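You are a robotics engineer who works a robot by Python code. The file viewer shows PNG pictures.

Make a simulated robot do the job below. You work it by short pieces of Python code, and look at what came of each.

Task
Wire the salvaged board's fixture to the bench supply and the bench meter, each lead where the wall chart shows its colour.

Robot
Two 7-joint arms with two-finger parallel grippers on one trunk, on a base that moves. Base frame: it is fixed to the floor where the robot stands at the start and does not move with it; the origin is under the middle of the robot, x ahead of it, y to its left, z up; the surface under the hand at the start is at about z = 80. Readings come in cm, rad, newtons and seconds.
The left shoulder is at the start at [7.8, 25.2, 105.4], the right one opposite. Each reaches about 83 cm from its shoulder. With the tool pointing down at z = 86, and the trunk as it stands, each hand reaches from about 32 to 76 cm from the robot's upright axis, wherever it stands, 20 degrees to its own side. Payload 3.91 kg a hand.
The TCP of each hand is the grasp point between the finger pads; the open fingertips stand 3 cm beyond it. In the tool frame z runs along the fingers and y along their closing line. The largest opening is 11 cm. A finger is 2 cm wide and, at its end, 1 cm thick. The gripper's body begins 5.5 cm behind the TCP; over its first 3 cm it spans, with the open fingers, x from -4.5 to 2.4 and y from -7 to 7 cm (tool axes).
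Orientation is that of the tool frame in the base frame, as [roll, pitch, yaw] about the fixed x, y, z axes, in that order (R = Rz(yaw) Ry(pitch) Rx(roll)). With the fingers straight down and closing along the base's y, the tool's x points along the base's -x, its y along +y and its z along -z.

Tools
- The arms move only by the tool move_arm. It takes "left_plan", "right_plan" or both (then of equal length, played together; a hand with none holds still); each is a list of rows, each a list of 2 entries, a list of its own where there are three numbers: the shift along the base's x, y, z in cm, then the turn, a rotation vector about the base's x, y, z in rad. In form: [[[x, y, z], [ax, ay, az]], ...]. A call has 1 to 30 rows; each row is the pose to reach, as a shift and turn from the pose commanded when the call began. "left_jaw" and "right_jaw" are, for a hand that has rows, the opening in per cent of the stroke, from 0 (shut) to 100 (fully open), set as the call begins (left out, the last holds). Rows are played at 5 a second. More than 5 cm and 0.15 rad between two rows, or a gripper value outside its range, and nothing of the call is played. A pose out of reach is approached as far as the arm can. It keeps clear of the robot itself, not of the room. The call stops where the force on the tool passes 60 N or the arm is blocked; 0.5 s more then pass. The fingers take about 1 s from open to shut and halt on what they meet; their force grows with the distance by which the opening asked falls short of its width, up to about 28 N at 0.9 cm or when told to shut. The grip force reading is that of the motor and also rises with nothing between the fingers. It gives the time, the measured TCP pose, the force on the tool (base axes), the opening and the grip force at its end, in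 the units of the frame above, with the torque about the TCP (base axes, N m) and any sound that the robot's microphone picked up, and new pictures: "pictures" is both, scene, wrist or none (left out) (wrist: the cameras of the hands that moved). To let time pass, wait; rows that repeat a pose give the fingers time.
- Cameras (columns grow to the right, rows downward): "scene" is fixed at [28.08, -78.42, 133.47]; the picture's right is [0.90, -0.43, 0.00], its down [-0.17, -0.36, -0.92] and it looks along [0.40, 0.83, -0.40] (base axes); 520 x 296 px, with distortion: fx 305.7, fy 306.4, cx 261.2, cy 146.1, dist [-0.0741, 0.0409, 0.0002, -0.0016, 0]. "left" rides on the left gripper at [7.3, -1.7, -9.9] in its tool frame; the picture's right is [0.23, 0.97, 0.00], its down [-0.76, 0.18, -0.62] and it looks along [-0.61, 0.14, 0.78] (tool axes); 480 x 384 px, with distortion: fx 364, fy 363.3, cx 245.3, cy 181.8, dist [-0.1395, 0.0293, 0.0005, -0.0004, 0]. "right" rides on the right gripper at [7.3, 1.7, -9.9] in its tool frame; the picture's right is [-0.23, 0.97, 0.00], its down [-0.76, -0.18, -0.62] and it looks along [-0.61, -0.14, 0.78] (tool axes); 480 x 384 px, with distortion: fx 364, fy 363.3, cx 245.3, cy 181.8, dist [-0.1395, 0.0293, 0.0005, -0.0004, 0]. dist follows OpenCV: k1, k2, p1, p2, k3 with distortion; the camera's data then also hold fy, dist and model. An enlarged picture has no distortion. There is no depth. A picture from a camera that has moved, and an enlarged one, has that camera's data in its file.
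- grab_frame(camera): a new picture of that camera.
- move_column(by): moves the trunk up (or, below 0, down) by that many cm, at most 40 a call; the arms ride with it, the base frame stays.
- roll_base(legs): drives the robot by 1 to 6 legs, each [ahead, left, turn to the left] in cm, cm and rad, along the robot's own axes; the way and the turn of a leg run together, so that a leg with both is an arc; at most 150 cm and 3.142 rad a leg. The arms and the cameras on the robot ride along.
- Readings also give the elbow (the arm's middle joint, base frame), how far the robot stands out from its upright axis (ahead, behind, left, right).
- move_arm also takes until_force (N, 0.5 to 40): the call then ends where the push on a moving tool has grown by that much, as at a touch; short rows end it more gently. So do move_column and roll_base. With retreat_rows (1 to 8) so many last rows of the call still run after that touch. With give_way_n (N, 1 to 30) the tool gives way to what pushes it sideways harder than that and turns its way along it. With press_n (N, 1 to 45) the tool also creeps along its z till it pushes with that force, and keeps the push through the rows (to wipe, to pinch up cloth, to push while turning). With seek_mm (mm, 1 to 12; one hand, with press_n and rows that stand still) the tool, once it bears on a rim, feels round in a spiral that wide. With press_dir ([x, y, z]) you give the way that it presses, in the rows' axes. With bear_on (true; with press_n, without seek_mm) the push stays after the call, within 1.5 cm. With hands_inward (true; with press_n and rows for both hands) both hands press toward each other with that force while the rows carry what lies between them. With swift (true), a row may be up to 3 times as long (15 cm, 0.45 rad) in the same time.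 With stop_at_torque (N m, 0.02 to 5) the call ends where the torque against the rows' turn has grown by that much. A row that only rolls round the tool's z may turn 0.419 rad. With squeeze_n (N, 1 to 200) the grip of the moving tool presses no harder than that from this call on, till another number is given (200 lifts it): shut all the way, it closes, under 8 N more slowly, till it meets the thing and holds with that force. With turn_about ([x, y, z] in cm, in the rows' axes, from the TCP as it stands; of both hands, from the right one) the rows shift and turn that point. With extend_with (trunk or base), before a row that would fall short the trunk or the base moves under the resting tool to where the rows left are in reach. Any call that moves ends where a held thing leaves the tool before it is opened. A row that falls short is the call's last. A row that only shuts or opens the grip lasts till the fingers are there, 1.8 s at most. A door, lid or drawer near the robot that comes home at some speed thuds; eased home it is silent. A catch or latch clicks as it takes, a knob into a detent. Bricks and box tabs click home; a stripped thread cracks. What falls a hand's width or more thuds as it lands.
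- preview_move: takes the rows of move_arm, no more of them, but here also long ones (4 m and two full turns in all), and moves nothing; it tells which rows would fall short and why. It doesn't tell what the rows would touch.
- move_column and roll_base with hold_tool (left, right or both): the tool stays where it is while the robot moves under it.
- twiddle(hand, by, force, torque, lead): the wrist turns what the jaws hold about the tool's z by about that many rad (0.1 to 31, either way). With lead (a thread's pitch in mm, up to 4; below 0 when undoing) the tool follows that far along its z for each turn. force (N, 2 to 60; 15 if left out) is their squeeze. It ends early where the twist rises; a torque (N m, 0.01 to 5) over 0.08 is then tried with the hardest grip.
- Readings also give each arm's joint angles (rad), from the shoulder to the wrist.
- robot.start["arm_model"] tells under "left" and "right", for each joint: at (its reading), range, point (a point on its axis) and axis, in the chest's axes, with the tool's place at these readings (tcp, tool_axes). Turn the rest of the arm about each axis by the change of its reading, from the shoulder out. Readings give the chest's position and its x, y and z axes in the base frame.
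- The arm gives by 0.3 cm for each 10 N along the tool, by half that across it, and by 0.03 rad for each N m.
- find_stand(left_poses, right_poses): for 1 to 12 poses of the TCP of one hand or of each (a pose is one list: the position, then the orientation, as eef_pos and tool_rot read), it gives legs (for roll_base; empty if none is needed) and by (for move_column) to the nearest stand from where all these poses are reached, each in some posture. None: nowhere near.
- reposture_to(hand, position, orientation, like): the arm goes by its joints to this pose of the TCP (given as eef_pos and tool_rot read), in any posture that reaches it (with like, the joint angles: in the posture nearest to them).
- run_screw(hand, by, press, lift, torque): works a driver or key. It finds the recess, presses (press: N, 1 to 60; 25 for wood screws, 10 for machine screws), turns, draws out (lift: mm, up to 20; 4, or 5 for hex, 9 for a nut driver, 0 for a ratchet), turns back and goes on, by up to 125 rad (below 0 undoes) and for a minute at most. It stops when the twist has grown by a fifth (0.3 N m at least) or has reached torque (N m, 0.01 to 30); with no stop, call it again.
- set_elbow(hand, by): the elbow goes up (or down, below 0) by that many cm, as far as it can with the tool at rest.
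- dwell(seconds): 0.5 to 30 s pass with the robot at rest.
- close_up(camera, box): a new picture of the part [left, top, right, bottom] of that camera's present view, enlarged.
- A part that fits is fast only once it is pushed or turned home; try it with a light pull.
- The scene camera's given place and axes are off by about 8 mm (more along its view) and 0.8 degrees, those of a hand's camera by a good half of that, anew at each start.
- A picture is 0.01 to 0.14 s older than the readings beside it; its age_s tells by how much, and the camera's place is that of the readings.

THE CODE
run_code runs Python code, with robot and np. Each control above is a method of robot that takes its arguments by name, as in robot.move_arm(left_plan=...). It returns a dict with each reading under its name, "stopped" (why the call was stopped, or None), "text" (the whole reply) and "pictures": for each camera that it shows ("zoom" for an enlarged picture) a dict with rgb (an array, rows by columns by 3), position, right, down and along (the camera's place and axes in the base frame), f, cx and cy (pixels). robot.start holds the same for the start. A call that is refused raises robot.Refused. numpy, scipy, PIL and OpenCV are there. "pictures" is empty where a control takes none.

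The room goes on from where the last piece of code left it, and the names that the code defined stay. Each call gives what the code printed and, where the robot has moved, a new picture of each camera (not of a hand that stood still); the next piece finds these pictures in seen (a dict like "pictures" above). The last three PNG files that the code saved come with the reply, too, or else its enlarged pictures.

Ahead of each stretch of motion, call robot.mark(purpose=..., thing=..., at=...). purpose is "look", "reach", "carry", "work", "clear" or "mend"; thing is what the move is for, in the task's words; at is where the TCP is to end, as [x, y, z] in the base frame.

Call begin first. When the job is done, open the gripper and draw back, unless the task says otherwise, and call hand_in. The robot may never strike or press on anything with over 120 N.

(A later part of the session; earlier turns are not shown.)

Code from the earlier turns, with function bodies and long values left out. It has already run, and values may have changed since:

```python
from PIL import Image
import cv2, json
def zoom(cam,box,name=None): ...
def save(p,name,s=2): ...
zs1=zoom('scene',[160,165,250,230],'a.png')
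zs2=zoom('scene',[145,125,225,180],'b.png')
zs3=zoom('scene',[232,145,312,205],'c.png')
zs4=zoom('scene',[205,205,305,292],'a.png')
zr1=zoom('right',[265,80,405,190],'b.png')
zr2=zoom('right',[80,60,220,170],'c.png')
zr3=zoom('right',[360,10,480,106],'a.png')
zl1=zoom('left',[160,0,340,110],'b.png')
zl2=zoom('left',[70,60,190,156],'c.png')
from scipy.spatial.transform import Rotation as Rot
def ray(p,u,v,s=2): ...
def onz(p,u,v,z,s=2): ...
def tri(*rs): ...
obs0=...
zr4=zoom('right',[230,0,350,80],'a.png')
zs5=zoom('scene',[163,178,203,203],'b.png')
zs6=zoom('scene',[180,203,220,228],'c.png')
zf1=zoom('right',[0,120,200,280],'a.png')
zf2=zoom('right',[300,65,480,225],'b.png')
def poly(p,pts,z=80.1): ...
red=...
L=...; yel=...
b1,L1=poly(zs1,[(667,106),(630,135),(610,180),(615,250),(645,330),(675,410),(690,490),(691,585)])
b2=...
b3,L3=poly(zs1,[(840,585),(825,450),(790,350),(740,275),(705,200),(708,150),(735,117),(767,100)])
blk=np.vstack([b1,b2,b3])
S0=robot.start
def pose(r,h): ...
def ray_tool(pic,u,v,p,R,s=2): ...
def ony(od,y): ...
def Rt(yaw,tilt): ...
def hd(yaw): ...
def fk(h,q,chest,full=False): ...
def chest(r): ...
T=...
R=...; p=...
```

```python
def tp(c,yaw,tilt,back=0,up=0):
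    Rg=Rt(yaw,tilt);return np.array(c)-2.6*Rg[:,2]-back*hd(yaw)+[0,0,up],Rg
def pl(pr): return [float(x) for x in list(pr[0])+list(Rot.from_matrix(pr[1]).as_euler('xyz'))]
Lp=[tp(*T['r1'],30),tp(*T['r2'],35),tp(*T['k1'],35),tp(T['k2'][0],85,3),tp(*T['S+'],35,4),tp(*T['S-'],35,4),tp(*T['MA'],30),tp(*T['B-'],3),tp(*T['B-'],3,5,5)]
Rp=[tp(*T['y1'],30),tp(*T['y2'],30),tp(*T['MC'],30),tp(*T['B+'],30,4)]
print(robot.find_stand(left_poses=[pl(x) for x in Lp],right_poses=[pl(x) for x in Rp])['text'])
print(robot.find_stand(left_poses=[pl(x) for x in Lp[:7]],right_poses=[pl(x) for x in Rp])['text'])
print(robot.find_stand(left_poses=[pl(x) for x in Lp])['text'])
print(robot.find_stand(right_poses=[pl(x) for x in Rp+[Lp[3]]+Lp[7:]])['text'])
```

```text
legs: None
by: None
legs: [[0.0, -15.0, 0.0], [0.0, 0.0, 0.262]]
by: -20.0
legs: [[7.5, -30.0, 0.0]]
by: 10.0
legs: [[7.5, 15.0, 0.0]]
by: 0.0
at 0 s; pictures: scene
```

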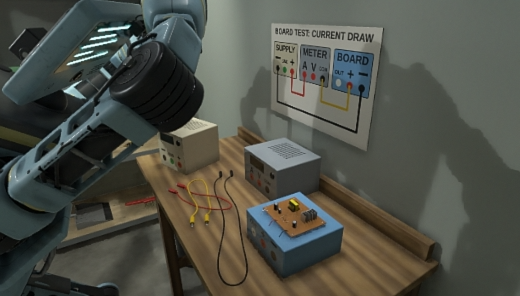

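```python
def _prep(h):
    m=S0['arm_model'][h];A=np.array(m['axis']);A/=np.linalg.norm(A,axis=1)[:,None]
    return A,np.array(m['point']),np.array(m['at']),np.array(m['tcp']),np.array(m['tool_axes']).T,np.array(m['range'])
MD={h:_prep(h) for h in('left','right')}
def rod(a,t):
    K=np.array([[0,-a[2],a[1]],[a[2],0,-a[0]],[-a[1],a[0],0]]);return np.eye(3)+np.sin(t)*K+(1-np.cos(t))*K@K
def fkJ(h,q,ch):
    A,Pt,at,tcp,TA,rg=MD[h];Rc=ch[1].copy();t=ch[0].copy();pts=np.zeros((7,3));ax=np.zeros((7,3))
    for i in range(7):
        pts[i]=Rc@Pt[i]+t;ax[i]=Rc@A[i];Ri=rod(A[i],q[i]-at[i]);t=Rc@(Pt[i]-Ri@Pt[i])+t;Rc=Rc@Ri
    P=Rc@tcp+t
    return P,Rc@TA,np.vstack([np.cross(ax,P-pts).T/30,ax.T]),pts
def ik(h,P,R,ch,q0,it=60,lim=True):
    q=np.array(q0,float);rg=MD[h][5]
    for _ in range(it):
        p,r,J,pts=fkJ(h,q,ch)
        e=np.r_[(P-p)/30,cv2.Rodrigues(R@r.T)[0].ravel()]
        if np.linalg.norm(e)<2e-3: return q,pts
        dq=J.T@np.linalg.solve(J@J.T+1e-3*np.eye(6),e);dq*=min(1,.4/np.abs(dq).max())
        q=q+dq
        if lim:q=np.clip(q,rg[:,0],rg[:,1])
    return None,None
rng=np.random.default_rng(0)
def sols(h,P,R,ch,n=25):
    out=[];rg=MD[h][5]
    for i in range(n):
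        q0=np.array([rng.uniform(.5,2.8),rng.uniform(0,1.6),rng.uniform(-2,0),rng.uniform(.6,2.2),rng.uniform(-1.8,1),rng.uniform(.5,1.9),rng.uniform(-3,1)])
        q,pts=ik(h,P,R,ch,q0,30)
        if q is not None and q[5]>0 and q[6]<1.8: out.append((np.minimum(q-rg[:,0],rg[:,1]-q).min(),q,pts[3]))
    out.sort(key=lambda x:-x[0]);return out
import time;t0=time.time()
names=['r1','r2','k1','k2','S+','S-','MA','B-','B-up']
for dy in (0,-15,-25):
    ch=chest(S0);ch=(ch[0]+[0,dy,0],ch[1]);print('dy',dy)
    for h,NN,PP in(('left',names,Lp),('right',['y1','y2','MC','B+'],Rp)):
        for n,(P,R) in zip(NN,PP):
            s=sols(h,P,R,ch);print(' ',h,n,len(s),*( (round(s[0][0],2),s[0][1].round(2),s[0][2].round(0)) if s else ()))
print(time.time()-t0)
```

```text
dy 0
  left r1 16 0.4 [ 2.37  0.22 -2.    1.81 -1.16  1.6   0.51] [ 41.  30. 111.]
  left r2 18 0.3 [ 2.34  0.22 -2.03  1.66 -1.15  1.71  0.4 ] [ 41.  30. 110.]
  left k1 13 0.4 [ 2.38  0.18 -2.12  1.51 -1.63  1.6  -0.57] [ 41.  28. 111.]
  left k2 21 0.62 [ 2.27  0.39 -1.87  1.34 -1.43  1.39 -0.74] [ 40.  35. 108.]
  left S+ 0
  left S- 0
  left MA 16 0.64 [ 2.17  0.29 -1.71  1.58 -2.07  1.37 -1.66] [ 41.  32. 106.]
  left B- 0
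  left B-up 0
  right y1 16 0.29 [ 2.63 -0.09 -2.28  1.73 -0.99  1.35  0.11] [ 38. -20. 119.]
  right y2 17 0.37 [ 2.39  0.08 -2.04  1.62 -1.26  1.64  0.12] [ 41. -25. 112.]
  right MC 18 0.75 [ 2.17  0.35 -1.72  1.58 -2.04  1.24 -1.9 ] [ 40. -34. 106.]
  right B+ 16 0.14 [ 1.29  1.03 -0.73  2.37 -2.26  1.62 -2.17] [ 22. -53.  92.]
dy -15
  left r1 14 0.37 [ 2.43  0.65 -2.12  2.04 -1.33  1.64  0.34] [ 35.  28. 112.]
  left r2 13 0.34 [ 2.48  0.58 -2.23  1.87 -1.28  1.64  0.21] [ 36.  26. 113.]
  left k1 17 0.38 [ 2.34  0.61 -2.06  1.71 -1.88  1.63 -0.73] [ 37.  27. 110.]
  left k2 23 0.53 [ 2.17  0.73 -1.72  1.4  -1.57  1.48 -0.98] [ 35.  30. 106.]
  left S+ 0
  left S- 0
  left MA 18 0.73 [ 2.22  0.68 -1.78  1.78 -2.06  1.24 -1.82] [ 36.  29. 107.]
  left B- 16 0.08 [ 2.14 -0.32 -1.6   0.92 -1.6   1.53 -1.83] [ 39.  -3. 105.]
  left B-up 14 0.13 [ 2.28 -0.27 -1.6   1.16 -1.48  1.56 -1.65] [ 39.  -2. 109.]
  right y1 13 0.06 [ 2.2  -0.34 -1.84  1.17 -1.31  1.85  0.2 ] [ 38. -26. 106.]
  right y2 14 0.07 [ 2.16 -0.33 -1.81  1.05 -1.39  1.89  0.08] [ 39. -27. 105.]
  right MC 8 0.31 [ 2.09 -0.09 -1.6   1.16 -2.1   1.32 -1.92] [ 41. -34. 103.]
  right B+ 11 0.23 [ 2.57  0.52 -2.15  2.28 -2.08  1.14 -1.31] [ 36. -55. 116.]
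dy -25
  left r1 7 0.32 [ 2.53  0.91 -2.24  2.08 -1.47  1.66  0.12] [ 29.  25. 112.]
  left r2 9 0.27 [ 2.47  0.86 -2.22  1.9  -1.47  1.74  0.03] [ 31.  24. 111.]
  left k1 15 0.36 [ 2.44  0.8  -2.2   1.73 -1.93  1.5  -0.89] [ 32.  22. 111.]
  left k2 24 0.54 [ 2.18  0.87 -1.74  1.32 -1.56  1.47 -1.21] [ 32.  24. 106.]
  left S+ 18 0.01 [ 2.5   1.88 -2.05  2.5  -2.3   1.3  -1.98] [  1.  33. 101.]
  left S- 21 0.15 [ 0.17  0.65  0.92  2.37 -2.32  1.72 -2.83] [-0. 22. 82.]
  left MA 12 0.71 [ 2.05  0.93 -1.55  1.8  -2.09  1.25 -2.08] [ 30.  25. 103.]
  left B- 22 0.42 [ 2.13  0.02 -1.58  1.36 -1.63  1.55 -1.73] [ 41.  -2. 105.]
  left B-up 15 0.45 [ 2.3   0.05 -1.62  1.55 -1.47  1.53 -1.58] [ 41.  -1. 110.]
  right y1 0
  right y2 0
  right MC 0
  right B+ 14 0.42 [ 2.53  0.21 -2.05  2.09 -1.98  1.18 -1.21] [ 39. -54. 116.]
2.7861270904541016
at 0 s; pictures: none, as the robot has not moved
```

```python
import re
cur={h:pose(S0,h) for h in('left','right')}
def prev(h,poses):
    p,R=cur[h]
    rows=[[[float(x) for x in P-p],[float(x) for x in Rot.from_matrix(Rg@R.T).as_rotvec()]] for P,Rg in poses]
    try: return robot.preview_move(**{h+'_plan':rows})['text']
    except robot.Refused as e: return 'refused '+str(e)
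for n in('S+','S-'):
    for tilt in (30,35):
        for b,u in((0,0),(3,0),(5,1),(5,4)):
            print(n,tilt,b,u,prev('left',[tp(*T[n],tilt,b,u)])[35:230])
for n,x in zip(names,Lp): print(n,robot.find_stand(left_poses=[pl(x),pl(Lp[5])])['text'].replace('\n',' '))
for n,x in zip(['y1','y2','MC','B+'],Rp): print(n,robot.find_stand(left_poses=[pl(Lp[5])],right_poses=[pl(x)])['text'].replace('\n',' '))
```

```text
S+ 30 0 0 
S+ 30 3 0 row 1: joint 4 at its end (1 is at the shoulder); short by 6.4 cm and 0.157 rad; the last pose is in reach with the trunk moved by 5.0 cm; with extend_with the robot looks for a place from which 
S+ 30 5 1 row 1: joint 4 at its end (1 is at the shoulder); short by 7.9 cm and 0.192 rad; the last pose is in reach with the trunk moved by 10.0 cm; with extend_with the robot looks for a place from which
S+ 30 5 4 row 1: joint 4 at its end (1 is at the shoulder); short by 6.2 cm and 0.192 rad; the last pose is in reach with the trunk moved by 10.0 cm; with extend_with the robot looks for a place from which
S+ 35 0 0 row 1: joint 4 at its end (1 is at the shoulder); short by 4.3 cm and 0.122 rad; the last pose is in reach with the trunk moved by 5.0 cm; with extend_with the robot looks for a place from which 
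S+ 35 3 0 row 1: joint 4 at its end (1 is at the shoulder); short by 8.3 cm and 0.227 rad; the last pose is in reach with the trunk moved by 10.0 cm; with extend_with the robot looks for a place from which
S+ 35 5 1 row 1: joint 4 at its end (1 is at the shoulder); short by 9.3 cm and 0.262 rad; the last pose is in reach with the trunk moved by 10.0 cm; with extend_with the robot looks for a place from which
S+ 35 5 4 row 1: joint 4 at its end (1 is at the shoulder); short by 7.5 cm and 0.227 rad; the last pose is in reach with the trunk moved by 15.0 cm; with extend_with the robot looks for a place from which
S- 30 0 0 row 1: joint 4 at its end (1 is at the shoulder); short by 8.3 cm and 0.209 rad; the last pose is in reach with the trunk moved by 10.0 cm; with extend_with the robot looks for a place from which
S- 30 3 0 row 1: joint 4 at its end (1 is at the shoulder); short by 10.5 cm and 0.262 rad; the last pose is in reach with the trunk moved by 15.0 cm; with extend_with the robot looks for a place from whic
S- 30 5 1 row 1: joint 4 at its end (1 is at the shoulder); short by 11.2 cm and 0.297 rad; the last pose is in reach with the trunk moved by 15.0 cm; with extend_with the robot looks for a place from whic
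S- 30 5 4 row 1: joint 4 at its end (1 is at the shoulder); short by 9.4 cm and 0.279 rad; the last pose is in reach with the trunk moved by -25.0 cm; with extend_with the robot looks for a place from whic
S- 35 0 0 row 1: joint 4 at its end (1 is at the shoulder); short by 9.8 cm and 0.279 rad; the last pose is in reach with the trunk moved by 10.0 cm; with extend_with the robot looks for a place from which
S- 35 3 0 row 1: joint 4 at its end (1 is at the shoulder); short by 11.6 cm and 0.314 rad; the last pose is in reach with the trunk moved by 15.0 cm; with extend_with the robot looks for a place from whic
S- 35 5 1 row 1: joint 4 at its end (1 is at the shoulder); short by 12.2 cm and 0.332 rad; the last pose is in reach with the trunk moved by 15.0 cm; with extend_with the robot looks for a place from whic
S- 35 5 4 row 1: joint 4 at its end (1 is at the shoulder); short by 10.3 cm and 0.332 rad; the last pose is in reach with the trunk moved by -25.0 cm; with extend_with the robot looks for a place from whi
r1 legs: [[-7.5, -15.0, 0.0]] by: 0.0
r2 legs: [[-7.5, -15.0, 0.0]] by: 0.0
k1 legs: [[0.0, -15.0, 0.0]] by: 10.0
k2 legs: [[7.5, -22.5, 0.0]] by: 10.0
S+ legs: [[-7.5, 0.0, 0.0]] by: 10.0
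S- legs: [[-7.5, 0.0, 0.0]] by: 10.0
MA legs: [[0.0, -15.0, 0.0]] by: 10.0
B- legs: [[0.0, -30.0, 0.0]] by: 0.0
B-up legs: [[0.0, -22.5, 0.0]] by: 0.0
y1 legs: [[0.0, 0.0, 0.262]] by: 10.0
y2 legs: [[0.0, 0.0, 0.262]] by: 10.0
MC legs: [] by: -30.0
B+ legs: [[-7.5, 0.0, 0.0]] by: 10.0
at 0 s; pictures: scene
```

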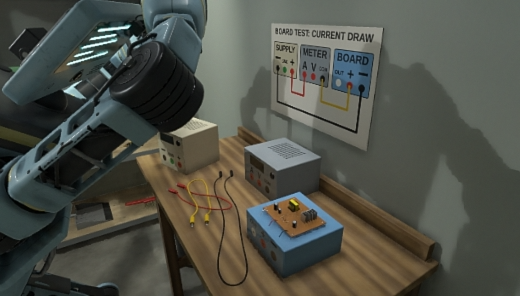

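```python
from scipy.optimize import least_squares
for p_ in (zs1,zs2,zs3,zs4,zs5,zs6): p_['cam']='scene';p_['view']='s'
for p_ in (zr1,zr2,zr3,zr4,zf1,zf2): p_['cam']='right';p_['view']='r0'
for p_ in (zl1,zl2): p_['cam']='left';p_['view']='l0'
def CR(p):
    M=np.array([p['right'],p['down'],p['along']],float).T
    U,_,Vt=np.linalg.svd(M);return U@Vt
def nxy(p,u,v,s=2):
    o,d=ray(p,u,v,s);d=CR(p).T@d;return d[:2]/d[2]
MOUNT={'right':(np.array([7.3,1.7,-9.9]),CR({'right':[-.2288,.9735,0],'down':[-.7616,-.179,-.6228],'along':[-.6063,-.1425,.7824]})),
       'left':(np.array([7.3,-1.7,-9.9]),CR({'right':[.2288,.9735,0],'down':[-.7616,.179,-.6228],'along':[-.6063,.1425,.7824]}))}
OBS=dict(obs0)
OBS['y2tip']=[(zs6,679,512),(zr4,92,96)]
OBS['y2face']=[(zs6,680,445),(zr4,176,99)]
for k in('Stop','Mtop','Btop1','Btop2','k1end','k2end'): OBS.pop(k)
FOBS=[('right',zf1,588,93,(1,-5.5)),('right',zf1,670,250,(-1,-5.5)),('right',zf2,427,93,(1,5.5)),('right',zf2,428,285,(-1,5.5)),
      ('left',zl2,278,115,(1,-5.5)),('left',zl2,284,455,(-1,-5.5))]
CAMS=['scene','right','left']
CAL={c:np.zeros(6) for c in CAMS};VC={}
def campose(p,cal=None,vc=None):
    c=(cal or CAL)[p['cam']];R=CR(p);o=np.array(p['position'],float)
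    v=(vc if vc is not None else VC).get(p.get('view'),np.zeros(6))
    return o+R@c[:3]+v[:3],cv2.Rodrigues(v[3:])[0]@R@cv2.Rodrigues(c[3:])[0]
def cray(p,u,v,s=2):
    o,R=campose(p);d=R@np.r_[nxy(p,u,v,s),1];return o,d/np.linalg.norm(d)
def conz(p,u,v,z,s=2):
    o,d=cray(p,u,v,s);return o+d*(z-o[2])/d[2]
def BA(verbose=True,extra=None):
    global CAL,VC,PT
    ks=list(OBS);views=sorted({o[0]['view'] for k in ks for o in OBS[k]}-{'s'})
    X0=np.array([tri(*[cray(*a) for a in OBS[k]])[0] for k in ks])
    N={k:[nxy(*a) for a in OBS[k]] for k in ks};FN=[nxy(*f[1:4]) for f in FOBS]
    rep={}
    for k in ks:
        for a in OBS[k]: rep[a[0]['view']]=a[0]
    nv=len(views)
    def un(x):
        return {c:x[6*i:6*i+6] for i,c in enumerate(CAMS)},{v:x[20+6*i:26+6*i] for i,v in enumerate(views)},dict(zip(ks,x[20+6*nv:].reshape(-1,3)))
    def f(x,show=False):
        cal,vc,P=un(x);r=[]
        cp={v:campose(p,cal,vc) for v,p in rep.items()}
        for k in ks:
            e=[]
            for a,n in zip(OBS[k],N[k]):
                o,R=cp[a[0]['view']];d=R.T@(P[k]-o);e+=list((d[:2]/d[2]-n)/(0.0008 if k[0].isupper() else 0.0013))
            r+=e
            if show: print(k,P[k].round(2),np.round(e,1))
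        for (c,p,u,v,(sx,y)),n in zip(FOBS,FN):
            o,R=MOUNT[c];o=o+R@cal[c][:3];R=R@cv2.Rodrigues(cal[c][3:])[0]
            d=R.T@(np.array([sx*x[18],y,x[19]])-o);r+=list((d[:2]/d[2]-n)/0.004)
        r+=[(x[18]-.95)/.1,(x[19]-3)/.15]
        for c in CAMS:
            s=1 if c=='scene' else .55
            r+=list(cal[c][:3]/(.55*s))+list(cal[c][3:]/(.01*s))
        for v in views: r+=list(vc[v][:3]/.05)+list(vc[v][3:]/.0015)
        zz=[P[k][2] for k in('S+','SG','S-','MA','MV','MC','BO','B+','B-')];r+=list((zz-np.mean(zz))/.03)
        for a,b in(('S+','S-'),('MA','MC'),('BO','B-')): r.append((np.linalg.norm(P[a]-P[b])-9.6)/.05)
        if extra: r+=list(extra(P))
        return np.array(r)
    s=least_squares(f,np.r_[np.zeros(18),.95,3,np.zeros(6*nv),X0.ravel()])
    CAL,VC,PT=un(s.x)
    if verbose: f(s.x,True)
    print('cost',s.cost,'finger',s.x[18:20]);print(CAL);print(VC)
BA()
for n,a,b in(('y1',(zs6,331,549),(zs6,344,300)),('y2',(zs6,679,512),(zs6,677,266))):
    z=PT['y2face'][2];A=conz(*a,z);B=conz(*b,z);print(n,A,B,np.linalg.norm(A-B),np.degrees(np.arctan2(*(A-B)[1::-1])))
z=PT['y2face'][2]
for uv in[(92,96),(176,99),(349,108),(399,111),(260,61),(258,145)]: print(conz(zr4,*uv,z))
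```

```text
S+ [44.44 24.11 83.19] [-0.2 -0.3  0.1  0. ]
SG [42.46 28.49 83.19] [-0.1 -0.2 -0.   0. ]
S- [40.44 32.85 83.19] [ 0.1  0.1 -0.1 -0. ]
MA [64.51  4.46 83.19] [0.  0.2 0.1 0. ]
MV [65.   -0.3  83.19] [-0.2  0.3  0.1  0.2]
MC [65.49 -5.08 83.2 ] [-0.1  0.4  0.   0.1]
BO [ 53.34 -21.76  83.2 ] [ 0.3  0.   0.1 -0.2]
B+ [ 53.64 -26.56  83.19] [ 0.1 -0.3 -0.1 -0.1]
B- [ 53.96 -31.33  83.19] [ 0.  -0.1 -0.1  0. ]
k1tip [58.02 18.6  80.32] [ 0.1 -0.1 -0.1 -0.3 -0.   0.2]
k2tip [61.81 17.45 80.35] [-0.1 -0.3 -0.2  0.   0.1 -0. ]
Bscrew [ 57.51 -20.5   88.39] [-0.2  0.1  0.   0.1]
y2tip [ 44.42 -10.29  80.39] [ 0.3 -0.1 -0.  -0.1]
y2face [44.8  -8.98 80.32] [ 0.1 -0.1 -0.  -0.1]
cost 3.542781798262991 finger [0.939 3.001]
{'scene': array([ 0.461,  0.008,  0.317,  0.001, -0.001,  0.004]), 'right': array([-0.071,  0.105, -0.102,  0.004, -0.005,  0.001]), 'left': array([ 0.129,  0.15 ,  0.247, -0.004,  0.002, -0.002])}
{'l0': array([ 0.01 ,  0.002,  0.001,  0.   , -0.   ,  0.   ]), 'r0': array([-0.014, -0.002,  0.001, -0.   ,  0.001, -0.   ])}
y1 [40.545 -9.088 80.32 ] [41.86  -4.383 80.32 ] 4.885252533655956 -105.62044927338009
y2 [ 44.408 -10.206  80.32 ] [45.755 -5.504 80.32 ] 4.891209891554272 -105.98431595760404
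[ 44.439 -10.295  80.32 ]
[44.799 -8.979 80.32 ]
[45.583 -6.271 80.32 ]
[45.816 -5.488 80.32 ]
[44.57  -7.539 80.32 ]
[45.78  -7.823 80.32 ]
at 0 s; pictures: none, as the robot has not moved
```

```python
from scipy.interpolate import PchipInterpolator
ZT=79.68;ZP=80.33
last=S0
def upd(r):
    global last;last=r
    for h in('left','right'): cur[h]=pose(r,h)
def ytr(R):
    y=R[:,1];yaw=np.degrees(np.arctan2(-y[0],y[1]));z=R[:,2]
    return np.round([yaw,np.degrees(np.arctan2(z@hd(yaw),-z[2])),np.degrees(np.arcsin(y[2]))],2)
def rep(r,h):
    p,R=pose(r,h)
    print('t',r['time_s'],'stop',r['stopped'],'| tcp',p,'F',p+3*R[:,2],'ytr',ytr(R),'| force',r[h+'_force'],'mom',r[h+'_moment'],'grip',r[h+'_grip_width'],r[h+'_gripper_force'],'\n  q',r[h+'_joint angles'],'elbow',r[h+'_elbow'])
    ex=[l for l in r['text'].split('\n') if not re.match(r'(time_s|left_|right_|trunk travel|robot x|stands out|chest )',l)]
    if ex: print('  ',ex)
def path(h,wps,v=4.0,w=.13,start=None,ease=True):
    p0,R0=start or cur[h]
    X=[np.zeros(6)]+[np.r_[P-p0,Rot.from_matrix(R@R0.T).as_rotvec()] for P,R in wps];X=np.array(X)
    cost=lambda D:np.maximum(np.linalg.norm(D[:,:3],axis=1)/v,np.linalg.norm(D[:,3:],axis=1)/w)
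    s=np.r_[0,np.cumsum(cost(np.diff(X,axis=0))+1e-6)]
    Y=PchipInterpolator(s,X)(np.linspace(0,s[-1],400));c=np.r_[0,np.cumsum(cost(np.diff(Y,axis=0)))]
    n=1
    while True:
        k=np.arange(n);sp=np.minimum(1,np.minimum((k+1)/2.2,(n-k)/3.2)) if ease else np.ones(n)
        if sp.sum()>=c[-1]: break
        n+=1
    t=np.cumsum(sp)/sp.sum()*c[-1]
    Z=np.array([np.interp(t,c,Y[:,i]) for i in range(6)]).T
    return [[z[:3].tolist(),z[3:].tolist()] for z in Z]
def play(h,rows,jaw=None,**kw):
    a={h+'_plan':rows}
    if jaw is not None:a[h+'_jaw']=jaw
    r=robot.move_arm(**a,**kw);upd(r);rep(r,h);return r
def go(h,wps,jaw=None,v=4.0,w=.13,**kw): return play(h,path(h,wps,v,w),jaw,**kw)
def Fp(F,yaw,tilt,back=0):
    R=Rt(yaw,tilt);return np.array(F,float)-(3+back)*R[:,2],R
def graspF(face,yaw,tilt,d=1.55,clear=.17):
    F=np.array(face,float)-d*hd(yaw);F[2]=ZT+clear+abs(np.sin(np.radians(tilt)));return F
def mark(pu,th,at): robot.mark(purpose=pu,thing=th,at=[round(float(x),1) for x in at])
def syaw(a,b): d=PT[a]-PT[b];return np.degrees(np.arctan2(-d[0],d[1]))
print(syaw('S-','S+'),syaw('MA','MC'),syaw('BO','B-'))
tilt=22;yaw=-106.1
Fg=graspF(PT['y2face'],yaw,tilt)
pre=Fp(Fg,yaw,tilt,5)
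rows=path('right',[pre]);print(len(rows),robot.preview_move(right_plan=rows)['text'])
print(prev('right',[pre,Fp(Fg,yaw,tilt),Fp([44.5,-15,85],-80,tilt),Fp(PT['B+']-5.5*hd(3.7),3.7,tilt),Fp(PT['B+']-1.5*hd(3.7),3.7,tilt),Fp(PT['B+']-1.5*hd(3.7),3.7,tilt,6),
 Fp([41.4,-6.3,80.3],-106,27,5),Fp([41.4,-6.3,80.3],-106,27),Fp([50,-9,86],-50,27),Fp(PT['MC']-1.5*hd(6),6,27)]))
```

```text
24.631751307567416 5.893078993801897 3.745701684508827
17 every row is in reach
every row is in reach
at 0 s; pictures: scene
```

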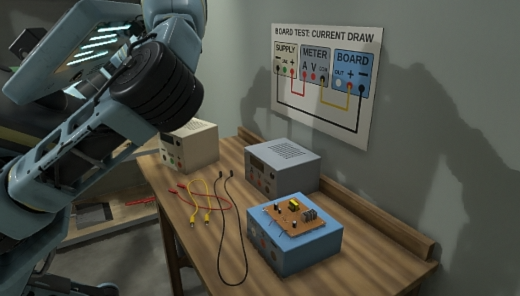

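```python
mark('reach','yellow lead, first plug',Fp(Fg,yaw,tilt)[0])
r=go('right',[pre],jaw=28)
VIEW=[0]
def zoom(cam,box,name=None):
    r=robot.close_up(camera=cam,box=[int(round(b)) for b in box]); p=r['pictures']['zoom'];p['cam']=cam
    p['view']='s' if cam=='scene' else cam[0]+'_'.join('%.2f'%x for x in p['position'])
    if name: save(p,name)
    return p
def frame(cam):
    p=robot.grab_frame(camera=cam)['pictures'][cam];p['cam']=cam
    p['view']='s' if cam=='scene' else cam[0]+'_'.join('%.2f'%x for x in p['position']);return p
def proj(p,X,s=1):
    o,R=campose(p);d=(np.atleast_2d(X)-o)@R
    K=np.array([[p['f'],0,p['cx']],[0,p.get('fy',p['f']),p['cy']],[0,0,1.]])
    uv=cv2.projectPoints(d,np.zeros(3),np.zeros(3),K,np.array(p['dist'],float) if p.get('dist') is not None else None)[0][:,0]
    return (uv+.5)*s-.5
def zat(cam,X,wpx,name=None):
    f=frame(cam);u,v=proj(f,X)[0];H,W=f['rgb'].shape[:2];hp=wpx*H/W
    u=np.clip(u,wpx/2,W-wpx/2);v=np.clip(v,hp/2,H-hp/2)
    return zoom(cam,[u-wpx/2,v-hp/2,u+wpx/2,v+hp/2],name)
a1=zat('right',Fg,130,'a.png');print(proj(a1,[PT['y2tip'],PT['y2face'],PT['y2face']-2.8*hd(yaw),PT['y2face']-3.6*hd(yaw)],2))
a2=zat('scene',cur['right'][0]+[0,0,3],170,'b.png')
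```

```text
t 3.9 stop None | tcp [46.32 -4.74 87.67] F [46.002 -5.818 84.888] ytr [-106.09   22.     -0.14] | force [-0.2, 0.4, -0.6] mom [0.01, -0.01, 0.02] grip 3.11 0.0 
  q [2.491, 0.094, -1.997, 1.606, -1.18, 1.574, 0.07] elbow [39.64, -25.46, 115.54]
   ["right joints allow a turn about the tool's z of: [3.142, -3.142]"]
[[559.49  664.656]
 [524.735 548.08 ]
 [441.563 276.343]
 [413.483 184.599]]
at 4 s; pictures: scene, right, a.png, b.png
```

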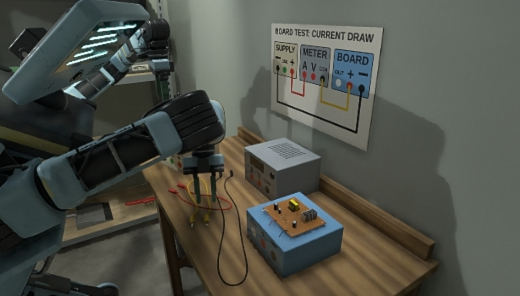

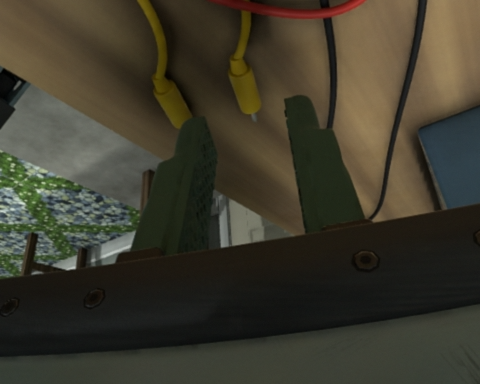

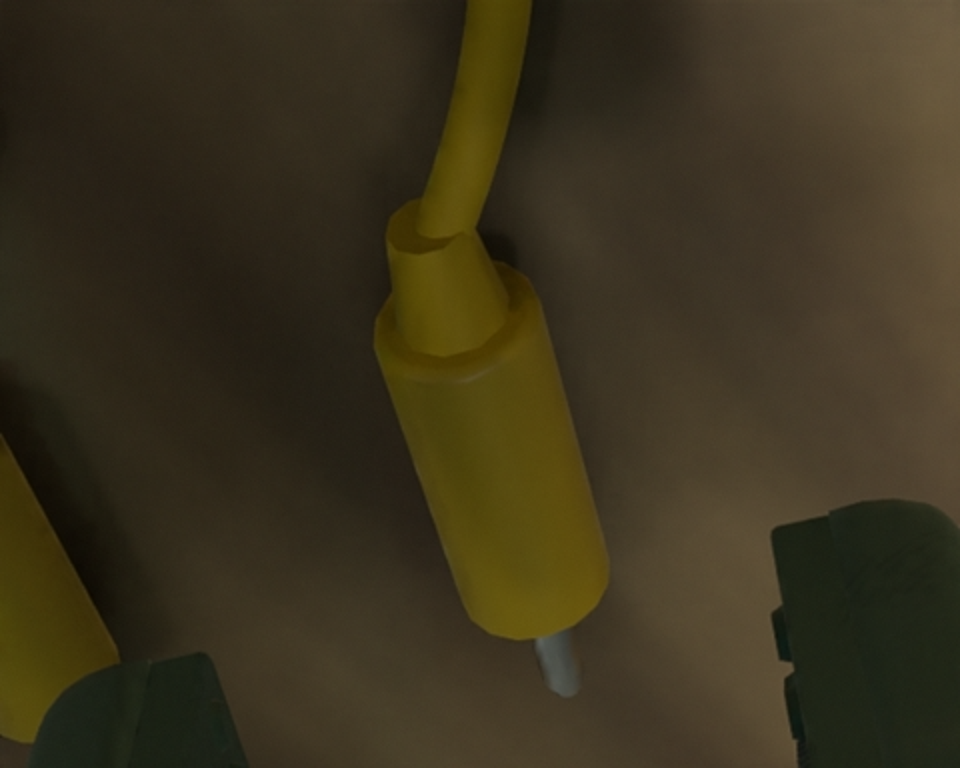

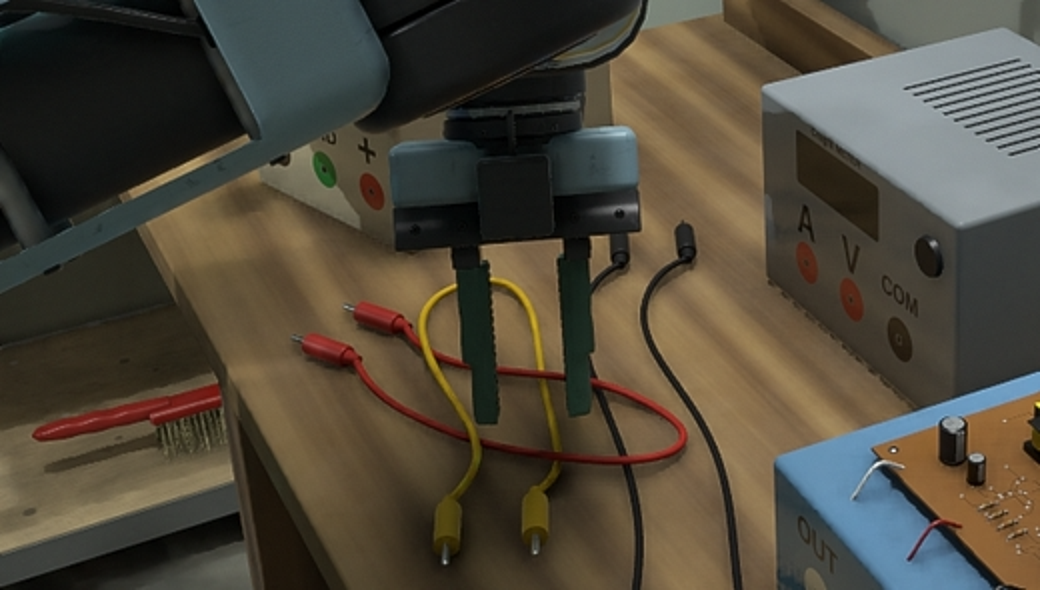

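```python
a3=zat('scene',cur['right'][0]+3*cur['right'][1][:,2]-[0,0,2],60,'b.png')
p,R=cur['right']
print(proj(a3,[p+R@np.array([sx*.95,sy*1.55,3]) for sx in(-1,1) for sy in(-1,1)],2))
a4=zoom('right',[135,50,335,210],'c.png')
OBS['y2end']=[(zr4,399,111),(a1,428,224)]
OBS['y2tip']=[(zs6,679,512),(zr4,98,96),(a1,563,680)]
OBS['y2rear']=[(zr4,349,108),(a1,455,318)]
FOBS+=[('right',a1,772,528,(1,1.55)),('right',a1,209,653,(1,-1.55))]
def ex1(P):
    zz=np.array([P[k][2] for k in P if k[0].islower()]);return (zz-zz.mean())/.04
BA(extra=ex1)
def plugpts(face,ax,n=24):
    ax=np.array(ax,float);u=np.cross([0,0,1],ax);u/=np.linalg.norm(u);w=np.cross(ax,u);t=np.linspace(0,2*np.pi,n+1)
    return [face+s*ax+r*(np.outer(np.cos(t),u)+np.outer(np.sin(t),w)) for s,r in((1.4,.03),(1.2,.2),(0,.65),(-2.7,.65),(-2.8,.43),(-3.6,.3))]
def overlay(p,curves,name,s=2,gain=1.):
    im=cv2.resize(np.clip(np.asarray(p['rgb'])*gain,0,255).astype('uint8'),None,fx=s,fy=s,interpolation=cv2.INTER_CUBIC)
    for c in curves: cv2.polylines(im,[np.round(proj(p,c,s)*16).astype('int32')],False,(0,255,255),1,cv2.LINE_AA,4)
    Image.fromarray(im).save(name)
overlay(a1,plugpts(PT['y2face'],hd(yaw)),'a.png',gain=1.8)
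```

```text
[[417.222 217.581]
 [609.758 199.532]
 [422.163 194.623]
 [610.534 177.085]]
S+ [44.41 23.99 83.41] [-0.3 -0.2 -0.1  0.1]
SG [42.44 28.37 83.41] [-0.1 -0.1 -0.   0. ]
S- [40.43 32.71 83.41] [ 0.2  0.1  0.1 -0.1]
MA [64.43  4.36 83.41] [-0.   0.2  0.3  0. ]
MV [64.93 -0.39 83.41] [-0.2  0.3  0.1  0.2]
MC [65.42 -5.17 83.42] [-0.1  0.4 -0.2  0.2]
BO [ 53.31 -21.79  83.42] [ 0.3 -0.   0.2 -0.3]
B+ [ 53.62 -26.58  83.41] [ 0.1 -0.3 -0.1 -0.1]
B- [ 53.95 -31.35  83.41] [ 0.2  0.  -0.2 -0. ]
k1tip [57.95 18.43 80.59] [ 0.1 -0.1  0.2 -0.2 -0.3  0.2]
k2tip [61.73 17.29 80.59] [-0.1 -0.2 -0.2  0.1  0.1 -0.1]
Bscrew [ 57.47 -20.53  88.59] [-0.2  0.1  0.   0.2]
y2tip [ 44.43 -10.25  80.58] [ 0.2 -0.4  0.2 -0.5  0.2  0.1]
y2face [44.78 -9.05 80.59] [ 0.1 -0.3 -0.1 -0.1]
y2end [45.8 -5.6 80.6] [-0.4  0.2 -0.1 -0.1]
y2rear [45.56 -6.38 80.6 ] [-0.5  0.2 -0.1 -0.2]
cost 7.105717537467453 finger [0.948 2.95 ]
{'scene': array([ 0.521, -0.132,  0.389,  0.001, -0.002,  0.005]), 'right': array([-0.07 ,  0.123, -0.155,  0.003, -0.005, -0.   ]), 'left': array([ 0.211,  0.199,  0.162, -0.004, -0.003, -0.002])}
{'l0': array([ 0.01 , -0.011,  0.008, -0.   , -0.   , -0.   ]), 'r0': array([-0.017, -0.015,  0.009, -0.001,  0.   , -0.   ]), 'r50.84_4.83_94.01': array([ 0.001,  0.026, -0.017,  0.   , -0.   , -0.   ])}
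at 4 s; pictures: b.png, c.png, a.png
```

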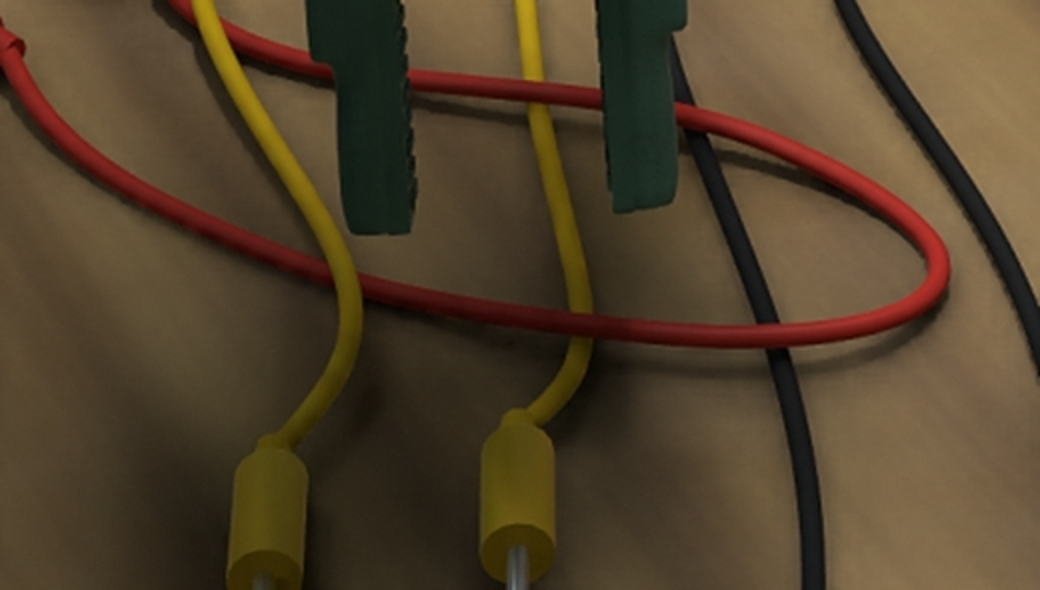

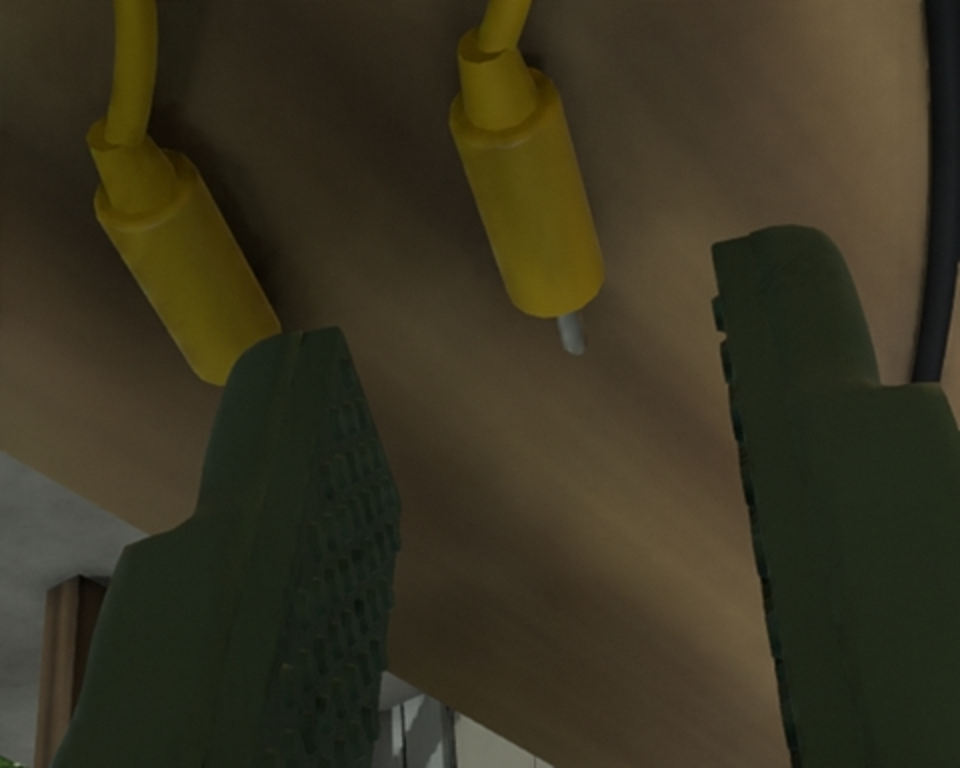

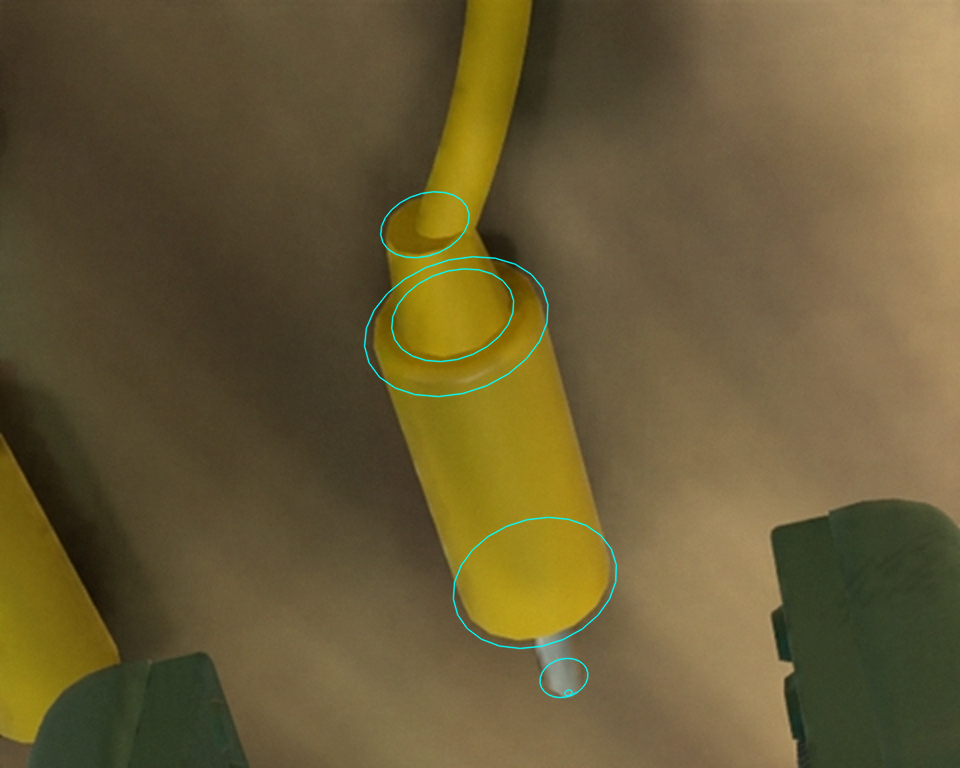

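```python
ZT=80.0;ZP=80.6
def plugpts(face,ax,n=24):
    ax=np.array(ax,float);u=np.cross([0,0,1],ax);u/=np.linalg.norm(u);w=np.cross(ax,u);t=np.linspace(0,2*np.pi,n+1)
    return [face+s*ax+r*(np.outer(np.cos(t),u)+np.outer(np.sin(t),w)) for s,r in((1.35,.02),(1.2,.15),(0,.6),(-2.7,.6),(-2.8,.41),(-3.6,.27))]
Fg=graspF(PT['y2face'],yaw,tilt,d=1.6,clear=.15)
r=go('right',[Fp(Fg,yaw,tilt)],v=2.0)
Z=[[0,0,0],[0,0,0]]
if abs(r['right_force'][2])<5:
    r=play('right',[Z],jaw=0)
g1=zoom('right',[180,45,340,173],'a.png');gp=cur['right']
overlay(g1,plugpts(PT['y2face'],hd(yaw)),'a.png',gain=1.8)
a3=zat('scene',Fg,50,'b.png')
```

```text
t 5.3 stop None | tcp [45.49 -6.3  83.19] F [45.17  -7.378 80.408] ytr [-106.05   22.     -0.19] | force [0.8, -0.1, 0.6] mom [0.01, 0.0, -0.02] grip 3.11 0.0 
  q [2.442, 0.117, -2.065, 1.67, -1.241, 1.485, 0.105] elbow [40.08, -26.55, 114.05]
   ["right joints allow a turn about the tool's z of: [3.142, -3.142]"]
t 5.8 stop None | tcp [45.35 -6.29 83.14] F [45.027 -7.372 80.361] ytr [-106.02   22.12   -0.24] | force [0.2, -0.1, -0.1] mom [-0.02, -0.01, 0.01] grip 1.08 27.8 
  q [2.44, 0.113, -2.065, 1.667, -1.239, 1.487, 0.103] elbow [40.08, -26.55, 114.05]
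   ["right joints allow a turn about the tool's z of: [3.142, -3.142]"]
at 6 s; pictures: scene, right, a.png, b.png
```

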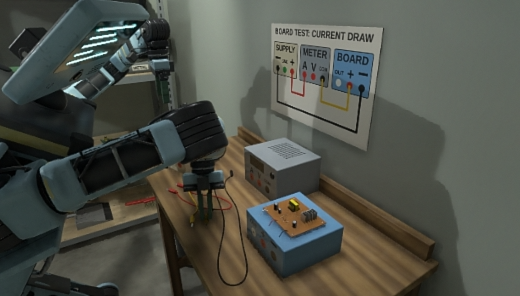

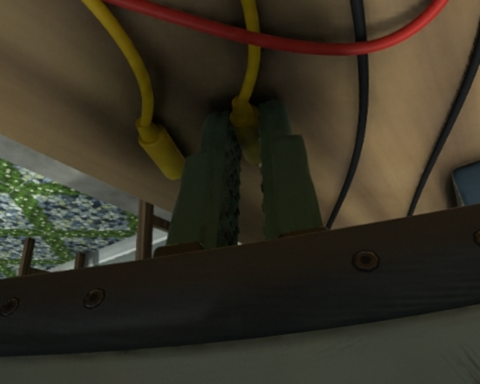

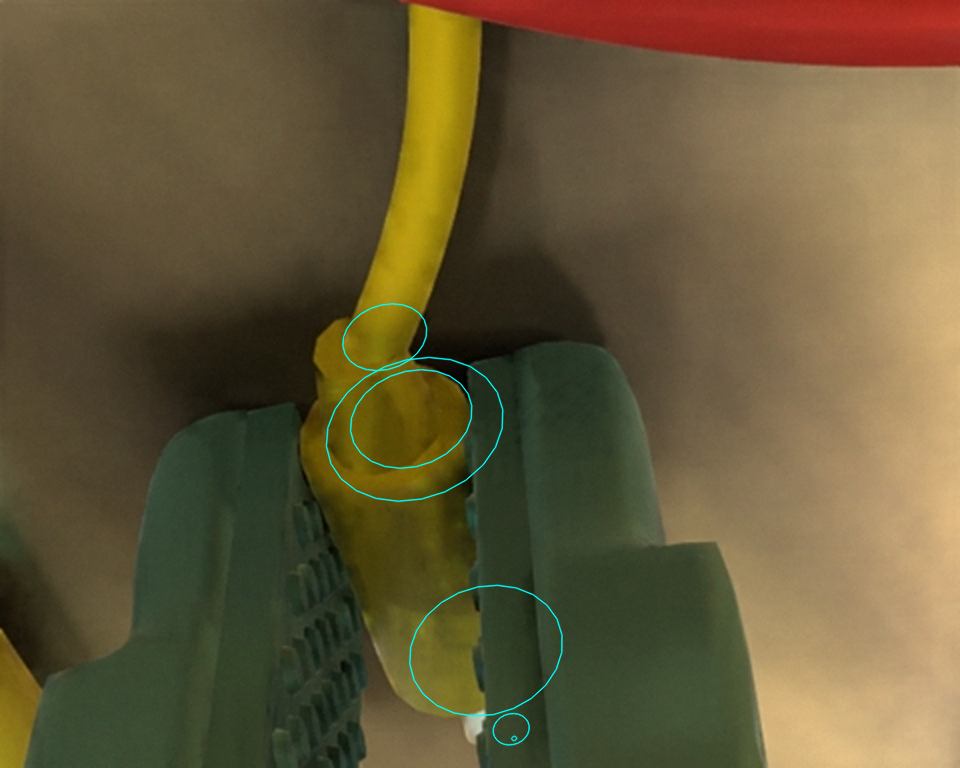

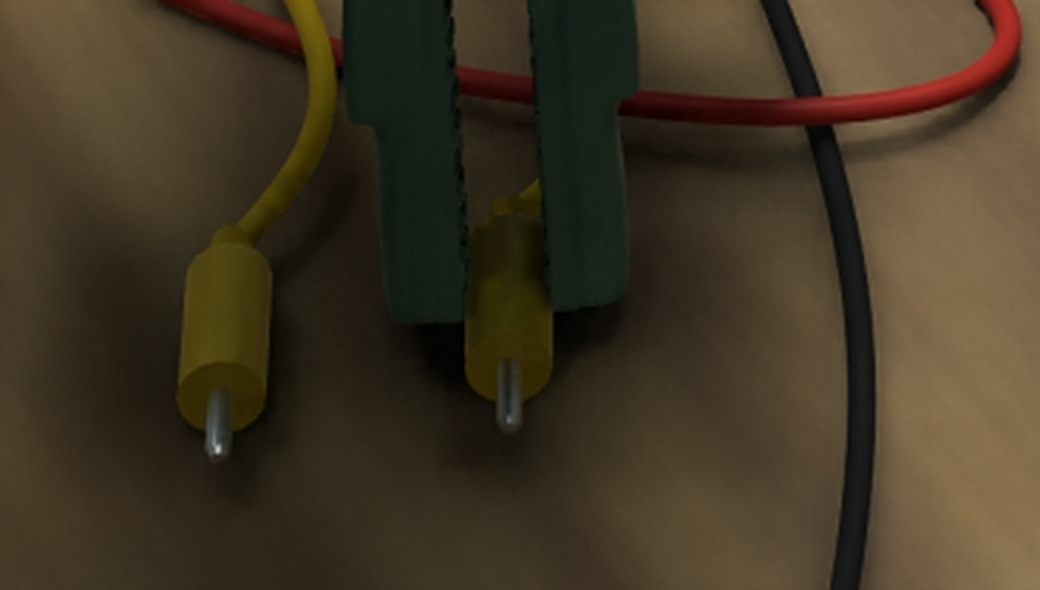

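```python
def inhand(h,face,yaw):
    p,R=cur[h];f=R.T@(face-p);f[1]=0;a=R.T@hd(yaw);a[1]=0;return f,a/np.linalg.norm(a)
fT,aT=inhand('right',PT['y2face'],yaw);print(fT,aT)
def facepose(X,yaw,tilt):
    R=Rt(yaw,tilt);return np.array(X,float)-R@fT,R
sy=syaw('BO','B-');sock=PT['B+'].copy()
mark('carry','yellow lead, first plug to BOARD +',facepose(sock,sy,tilt)[0])
r=go('right',[facepose([44.8,-13,83.8],-88,tilt),facepose([47.5,-22.5,84.6],-35,tilt),facepose(sock-2.9*hd(sy),sy,tilt)],v=3)
g2=zoom('right',[180,70,340,198],'a.png')
p,R=cur['right']
def ring(c,yaw,r):
    t=np.linspace(0,2*np.pi,33);return c+r*(np.outer(np.cos(t),hd(yaw+90))+np.outer(np.sin(t),[0,0,1]))
overlay(g2,plugpts(p+R@fT,R@aT)+[ring(sock,sy,.2),ring(sock,sy,1.25)],'a.png',gain=1.5)
a3=zat('scene',sock-2*hd(sy),60,'b.png')
overlay(a3,plugpts(p+R@fT,R@aT)+[ring(sock,sy,.2),ring(sock,sy,1.25)],'b.png',gain=1.5)
```

```text
[-1.646  0.     3.421] [-0.926  0.     0.376]
t 9.7 stop None | tcp [ 48.08 -27.06  86.1 ] F [ 49.184 -26.979  83.312] ytr [ 3.57 21.66  0.24] | force [0.0, -0.4, -0.2] mom [0.01, -0.01, -0.04] grip 1.08 28.2 
  q [2.543, 1.068, -2.082, 2.241, -1.876, 1.159, -1.969] elbow [25.09, -53.17, 110.56]
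   ["right joints allow a turn about the tool's z of: [5.061, -1.047]"]
at 10 s; pictures: scene, right, a.png, b.png
```

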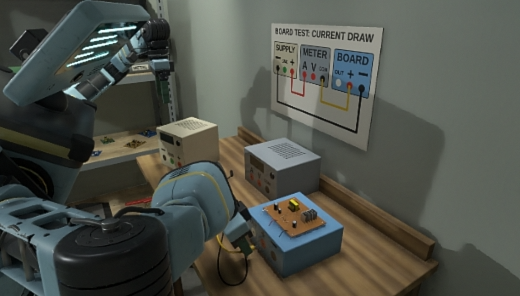

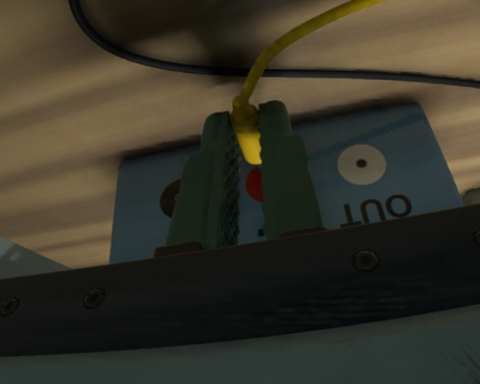

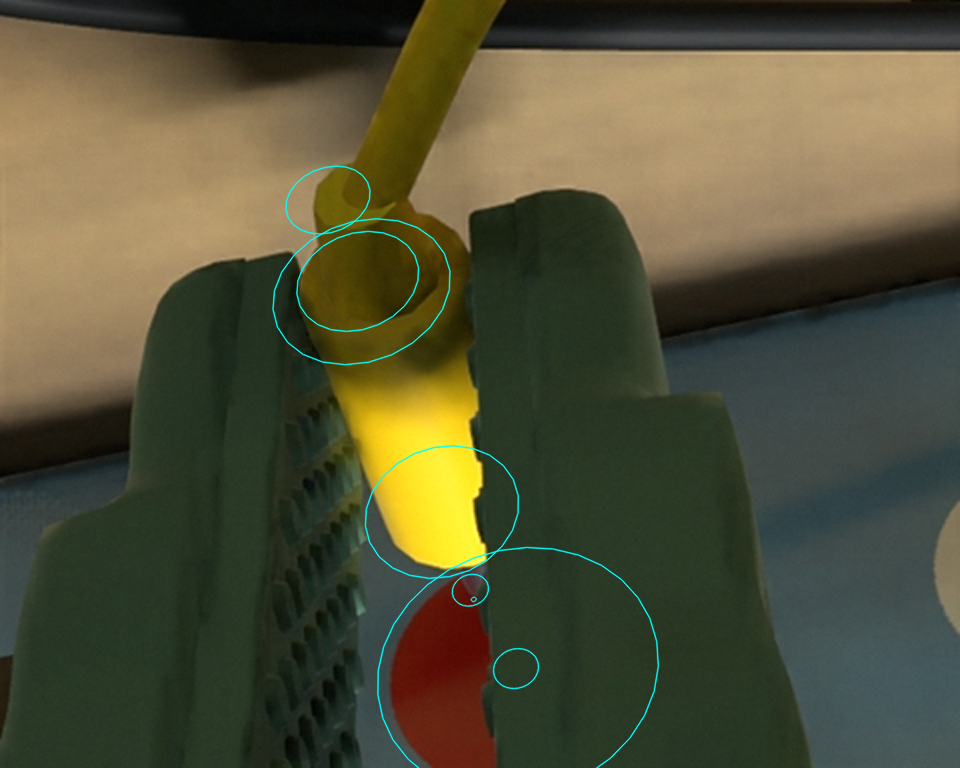

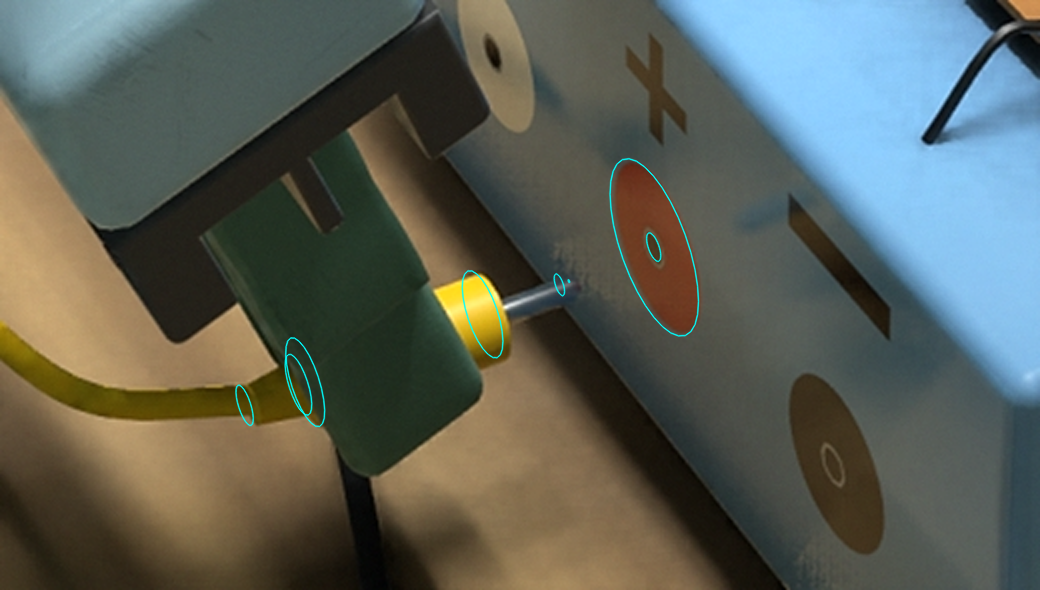

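```python
g3=zoom('right',[320,125,410,197],'a.png');overlay(g3,[ring(PT['BO'],sy,.2),ring(PT['BO'],sy,1.2)],'a.png',gain=1.3)
print(proj(g3,PT['BO'],2))
g4=zoom('right',[190,90,330,202]);overlay(g4,[],'b.png',gain=1.5)
a4=zat('scene',sock-3*hd(sy),36,'c.png')
o,Rc=campose(g3);p,R=cur['right'];print(R.T@(np.array(g3['position'])-p),R.T@CR(g3))
```

```text
[[418.699 415.034]]
[ 7.341  1.855 -9.954] [[-0.229 -0.761 -0.607]
 [ 0.973 -0.18  -0.142]
 [-0.001 -0.624  0.782]]
at 10 s; pictures: a.png, b.png, c.png
```

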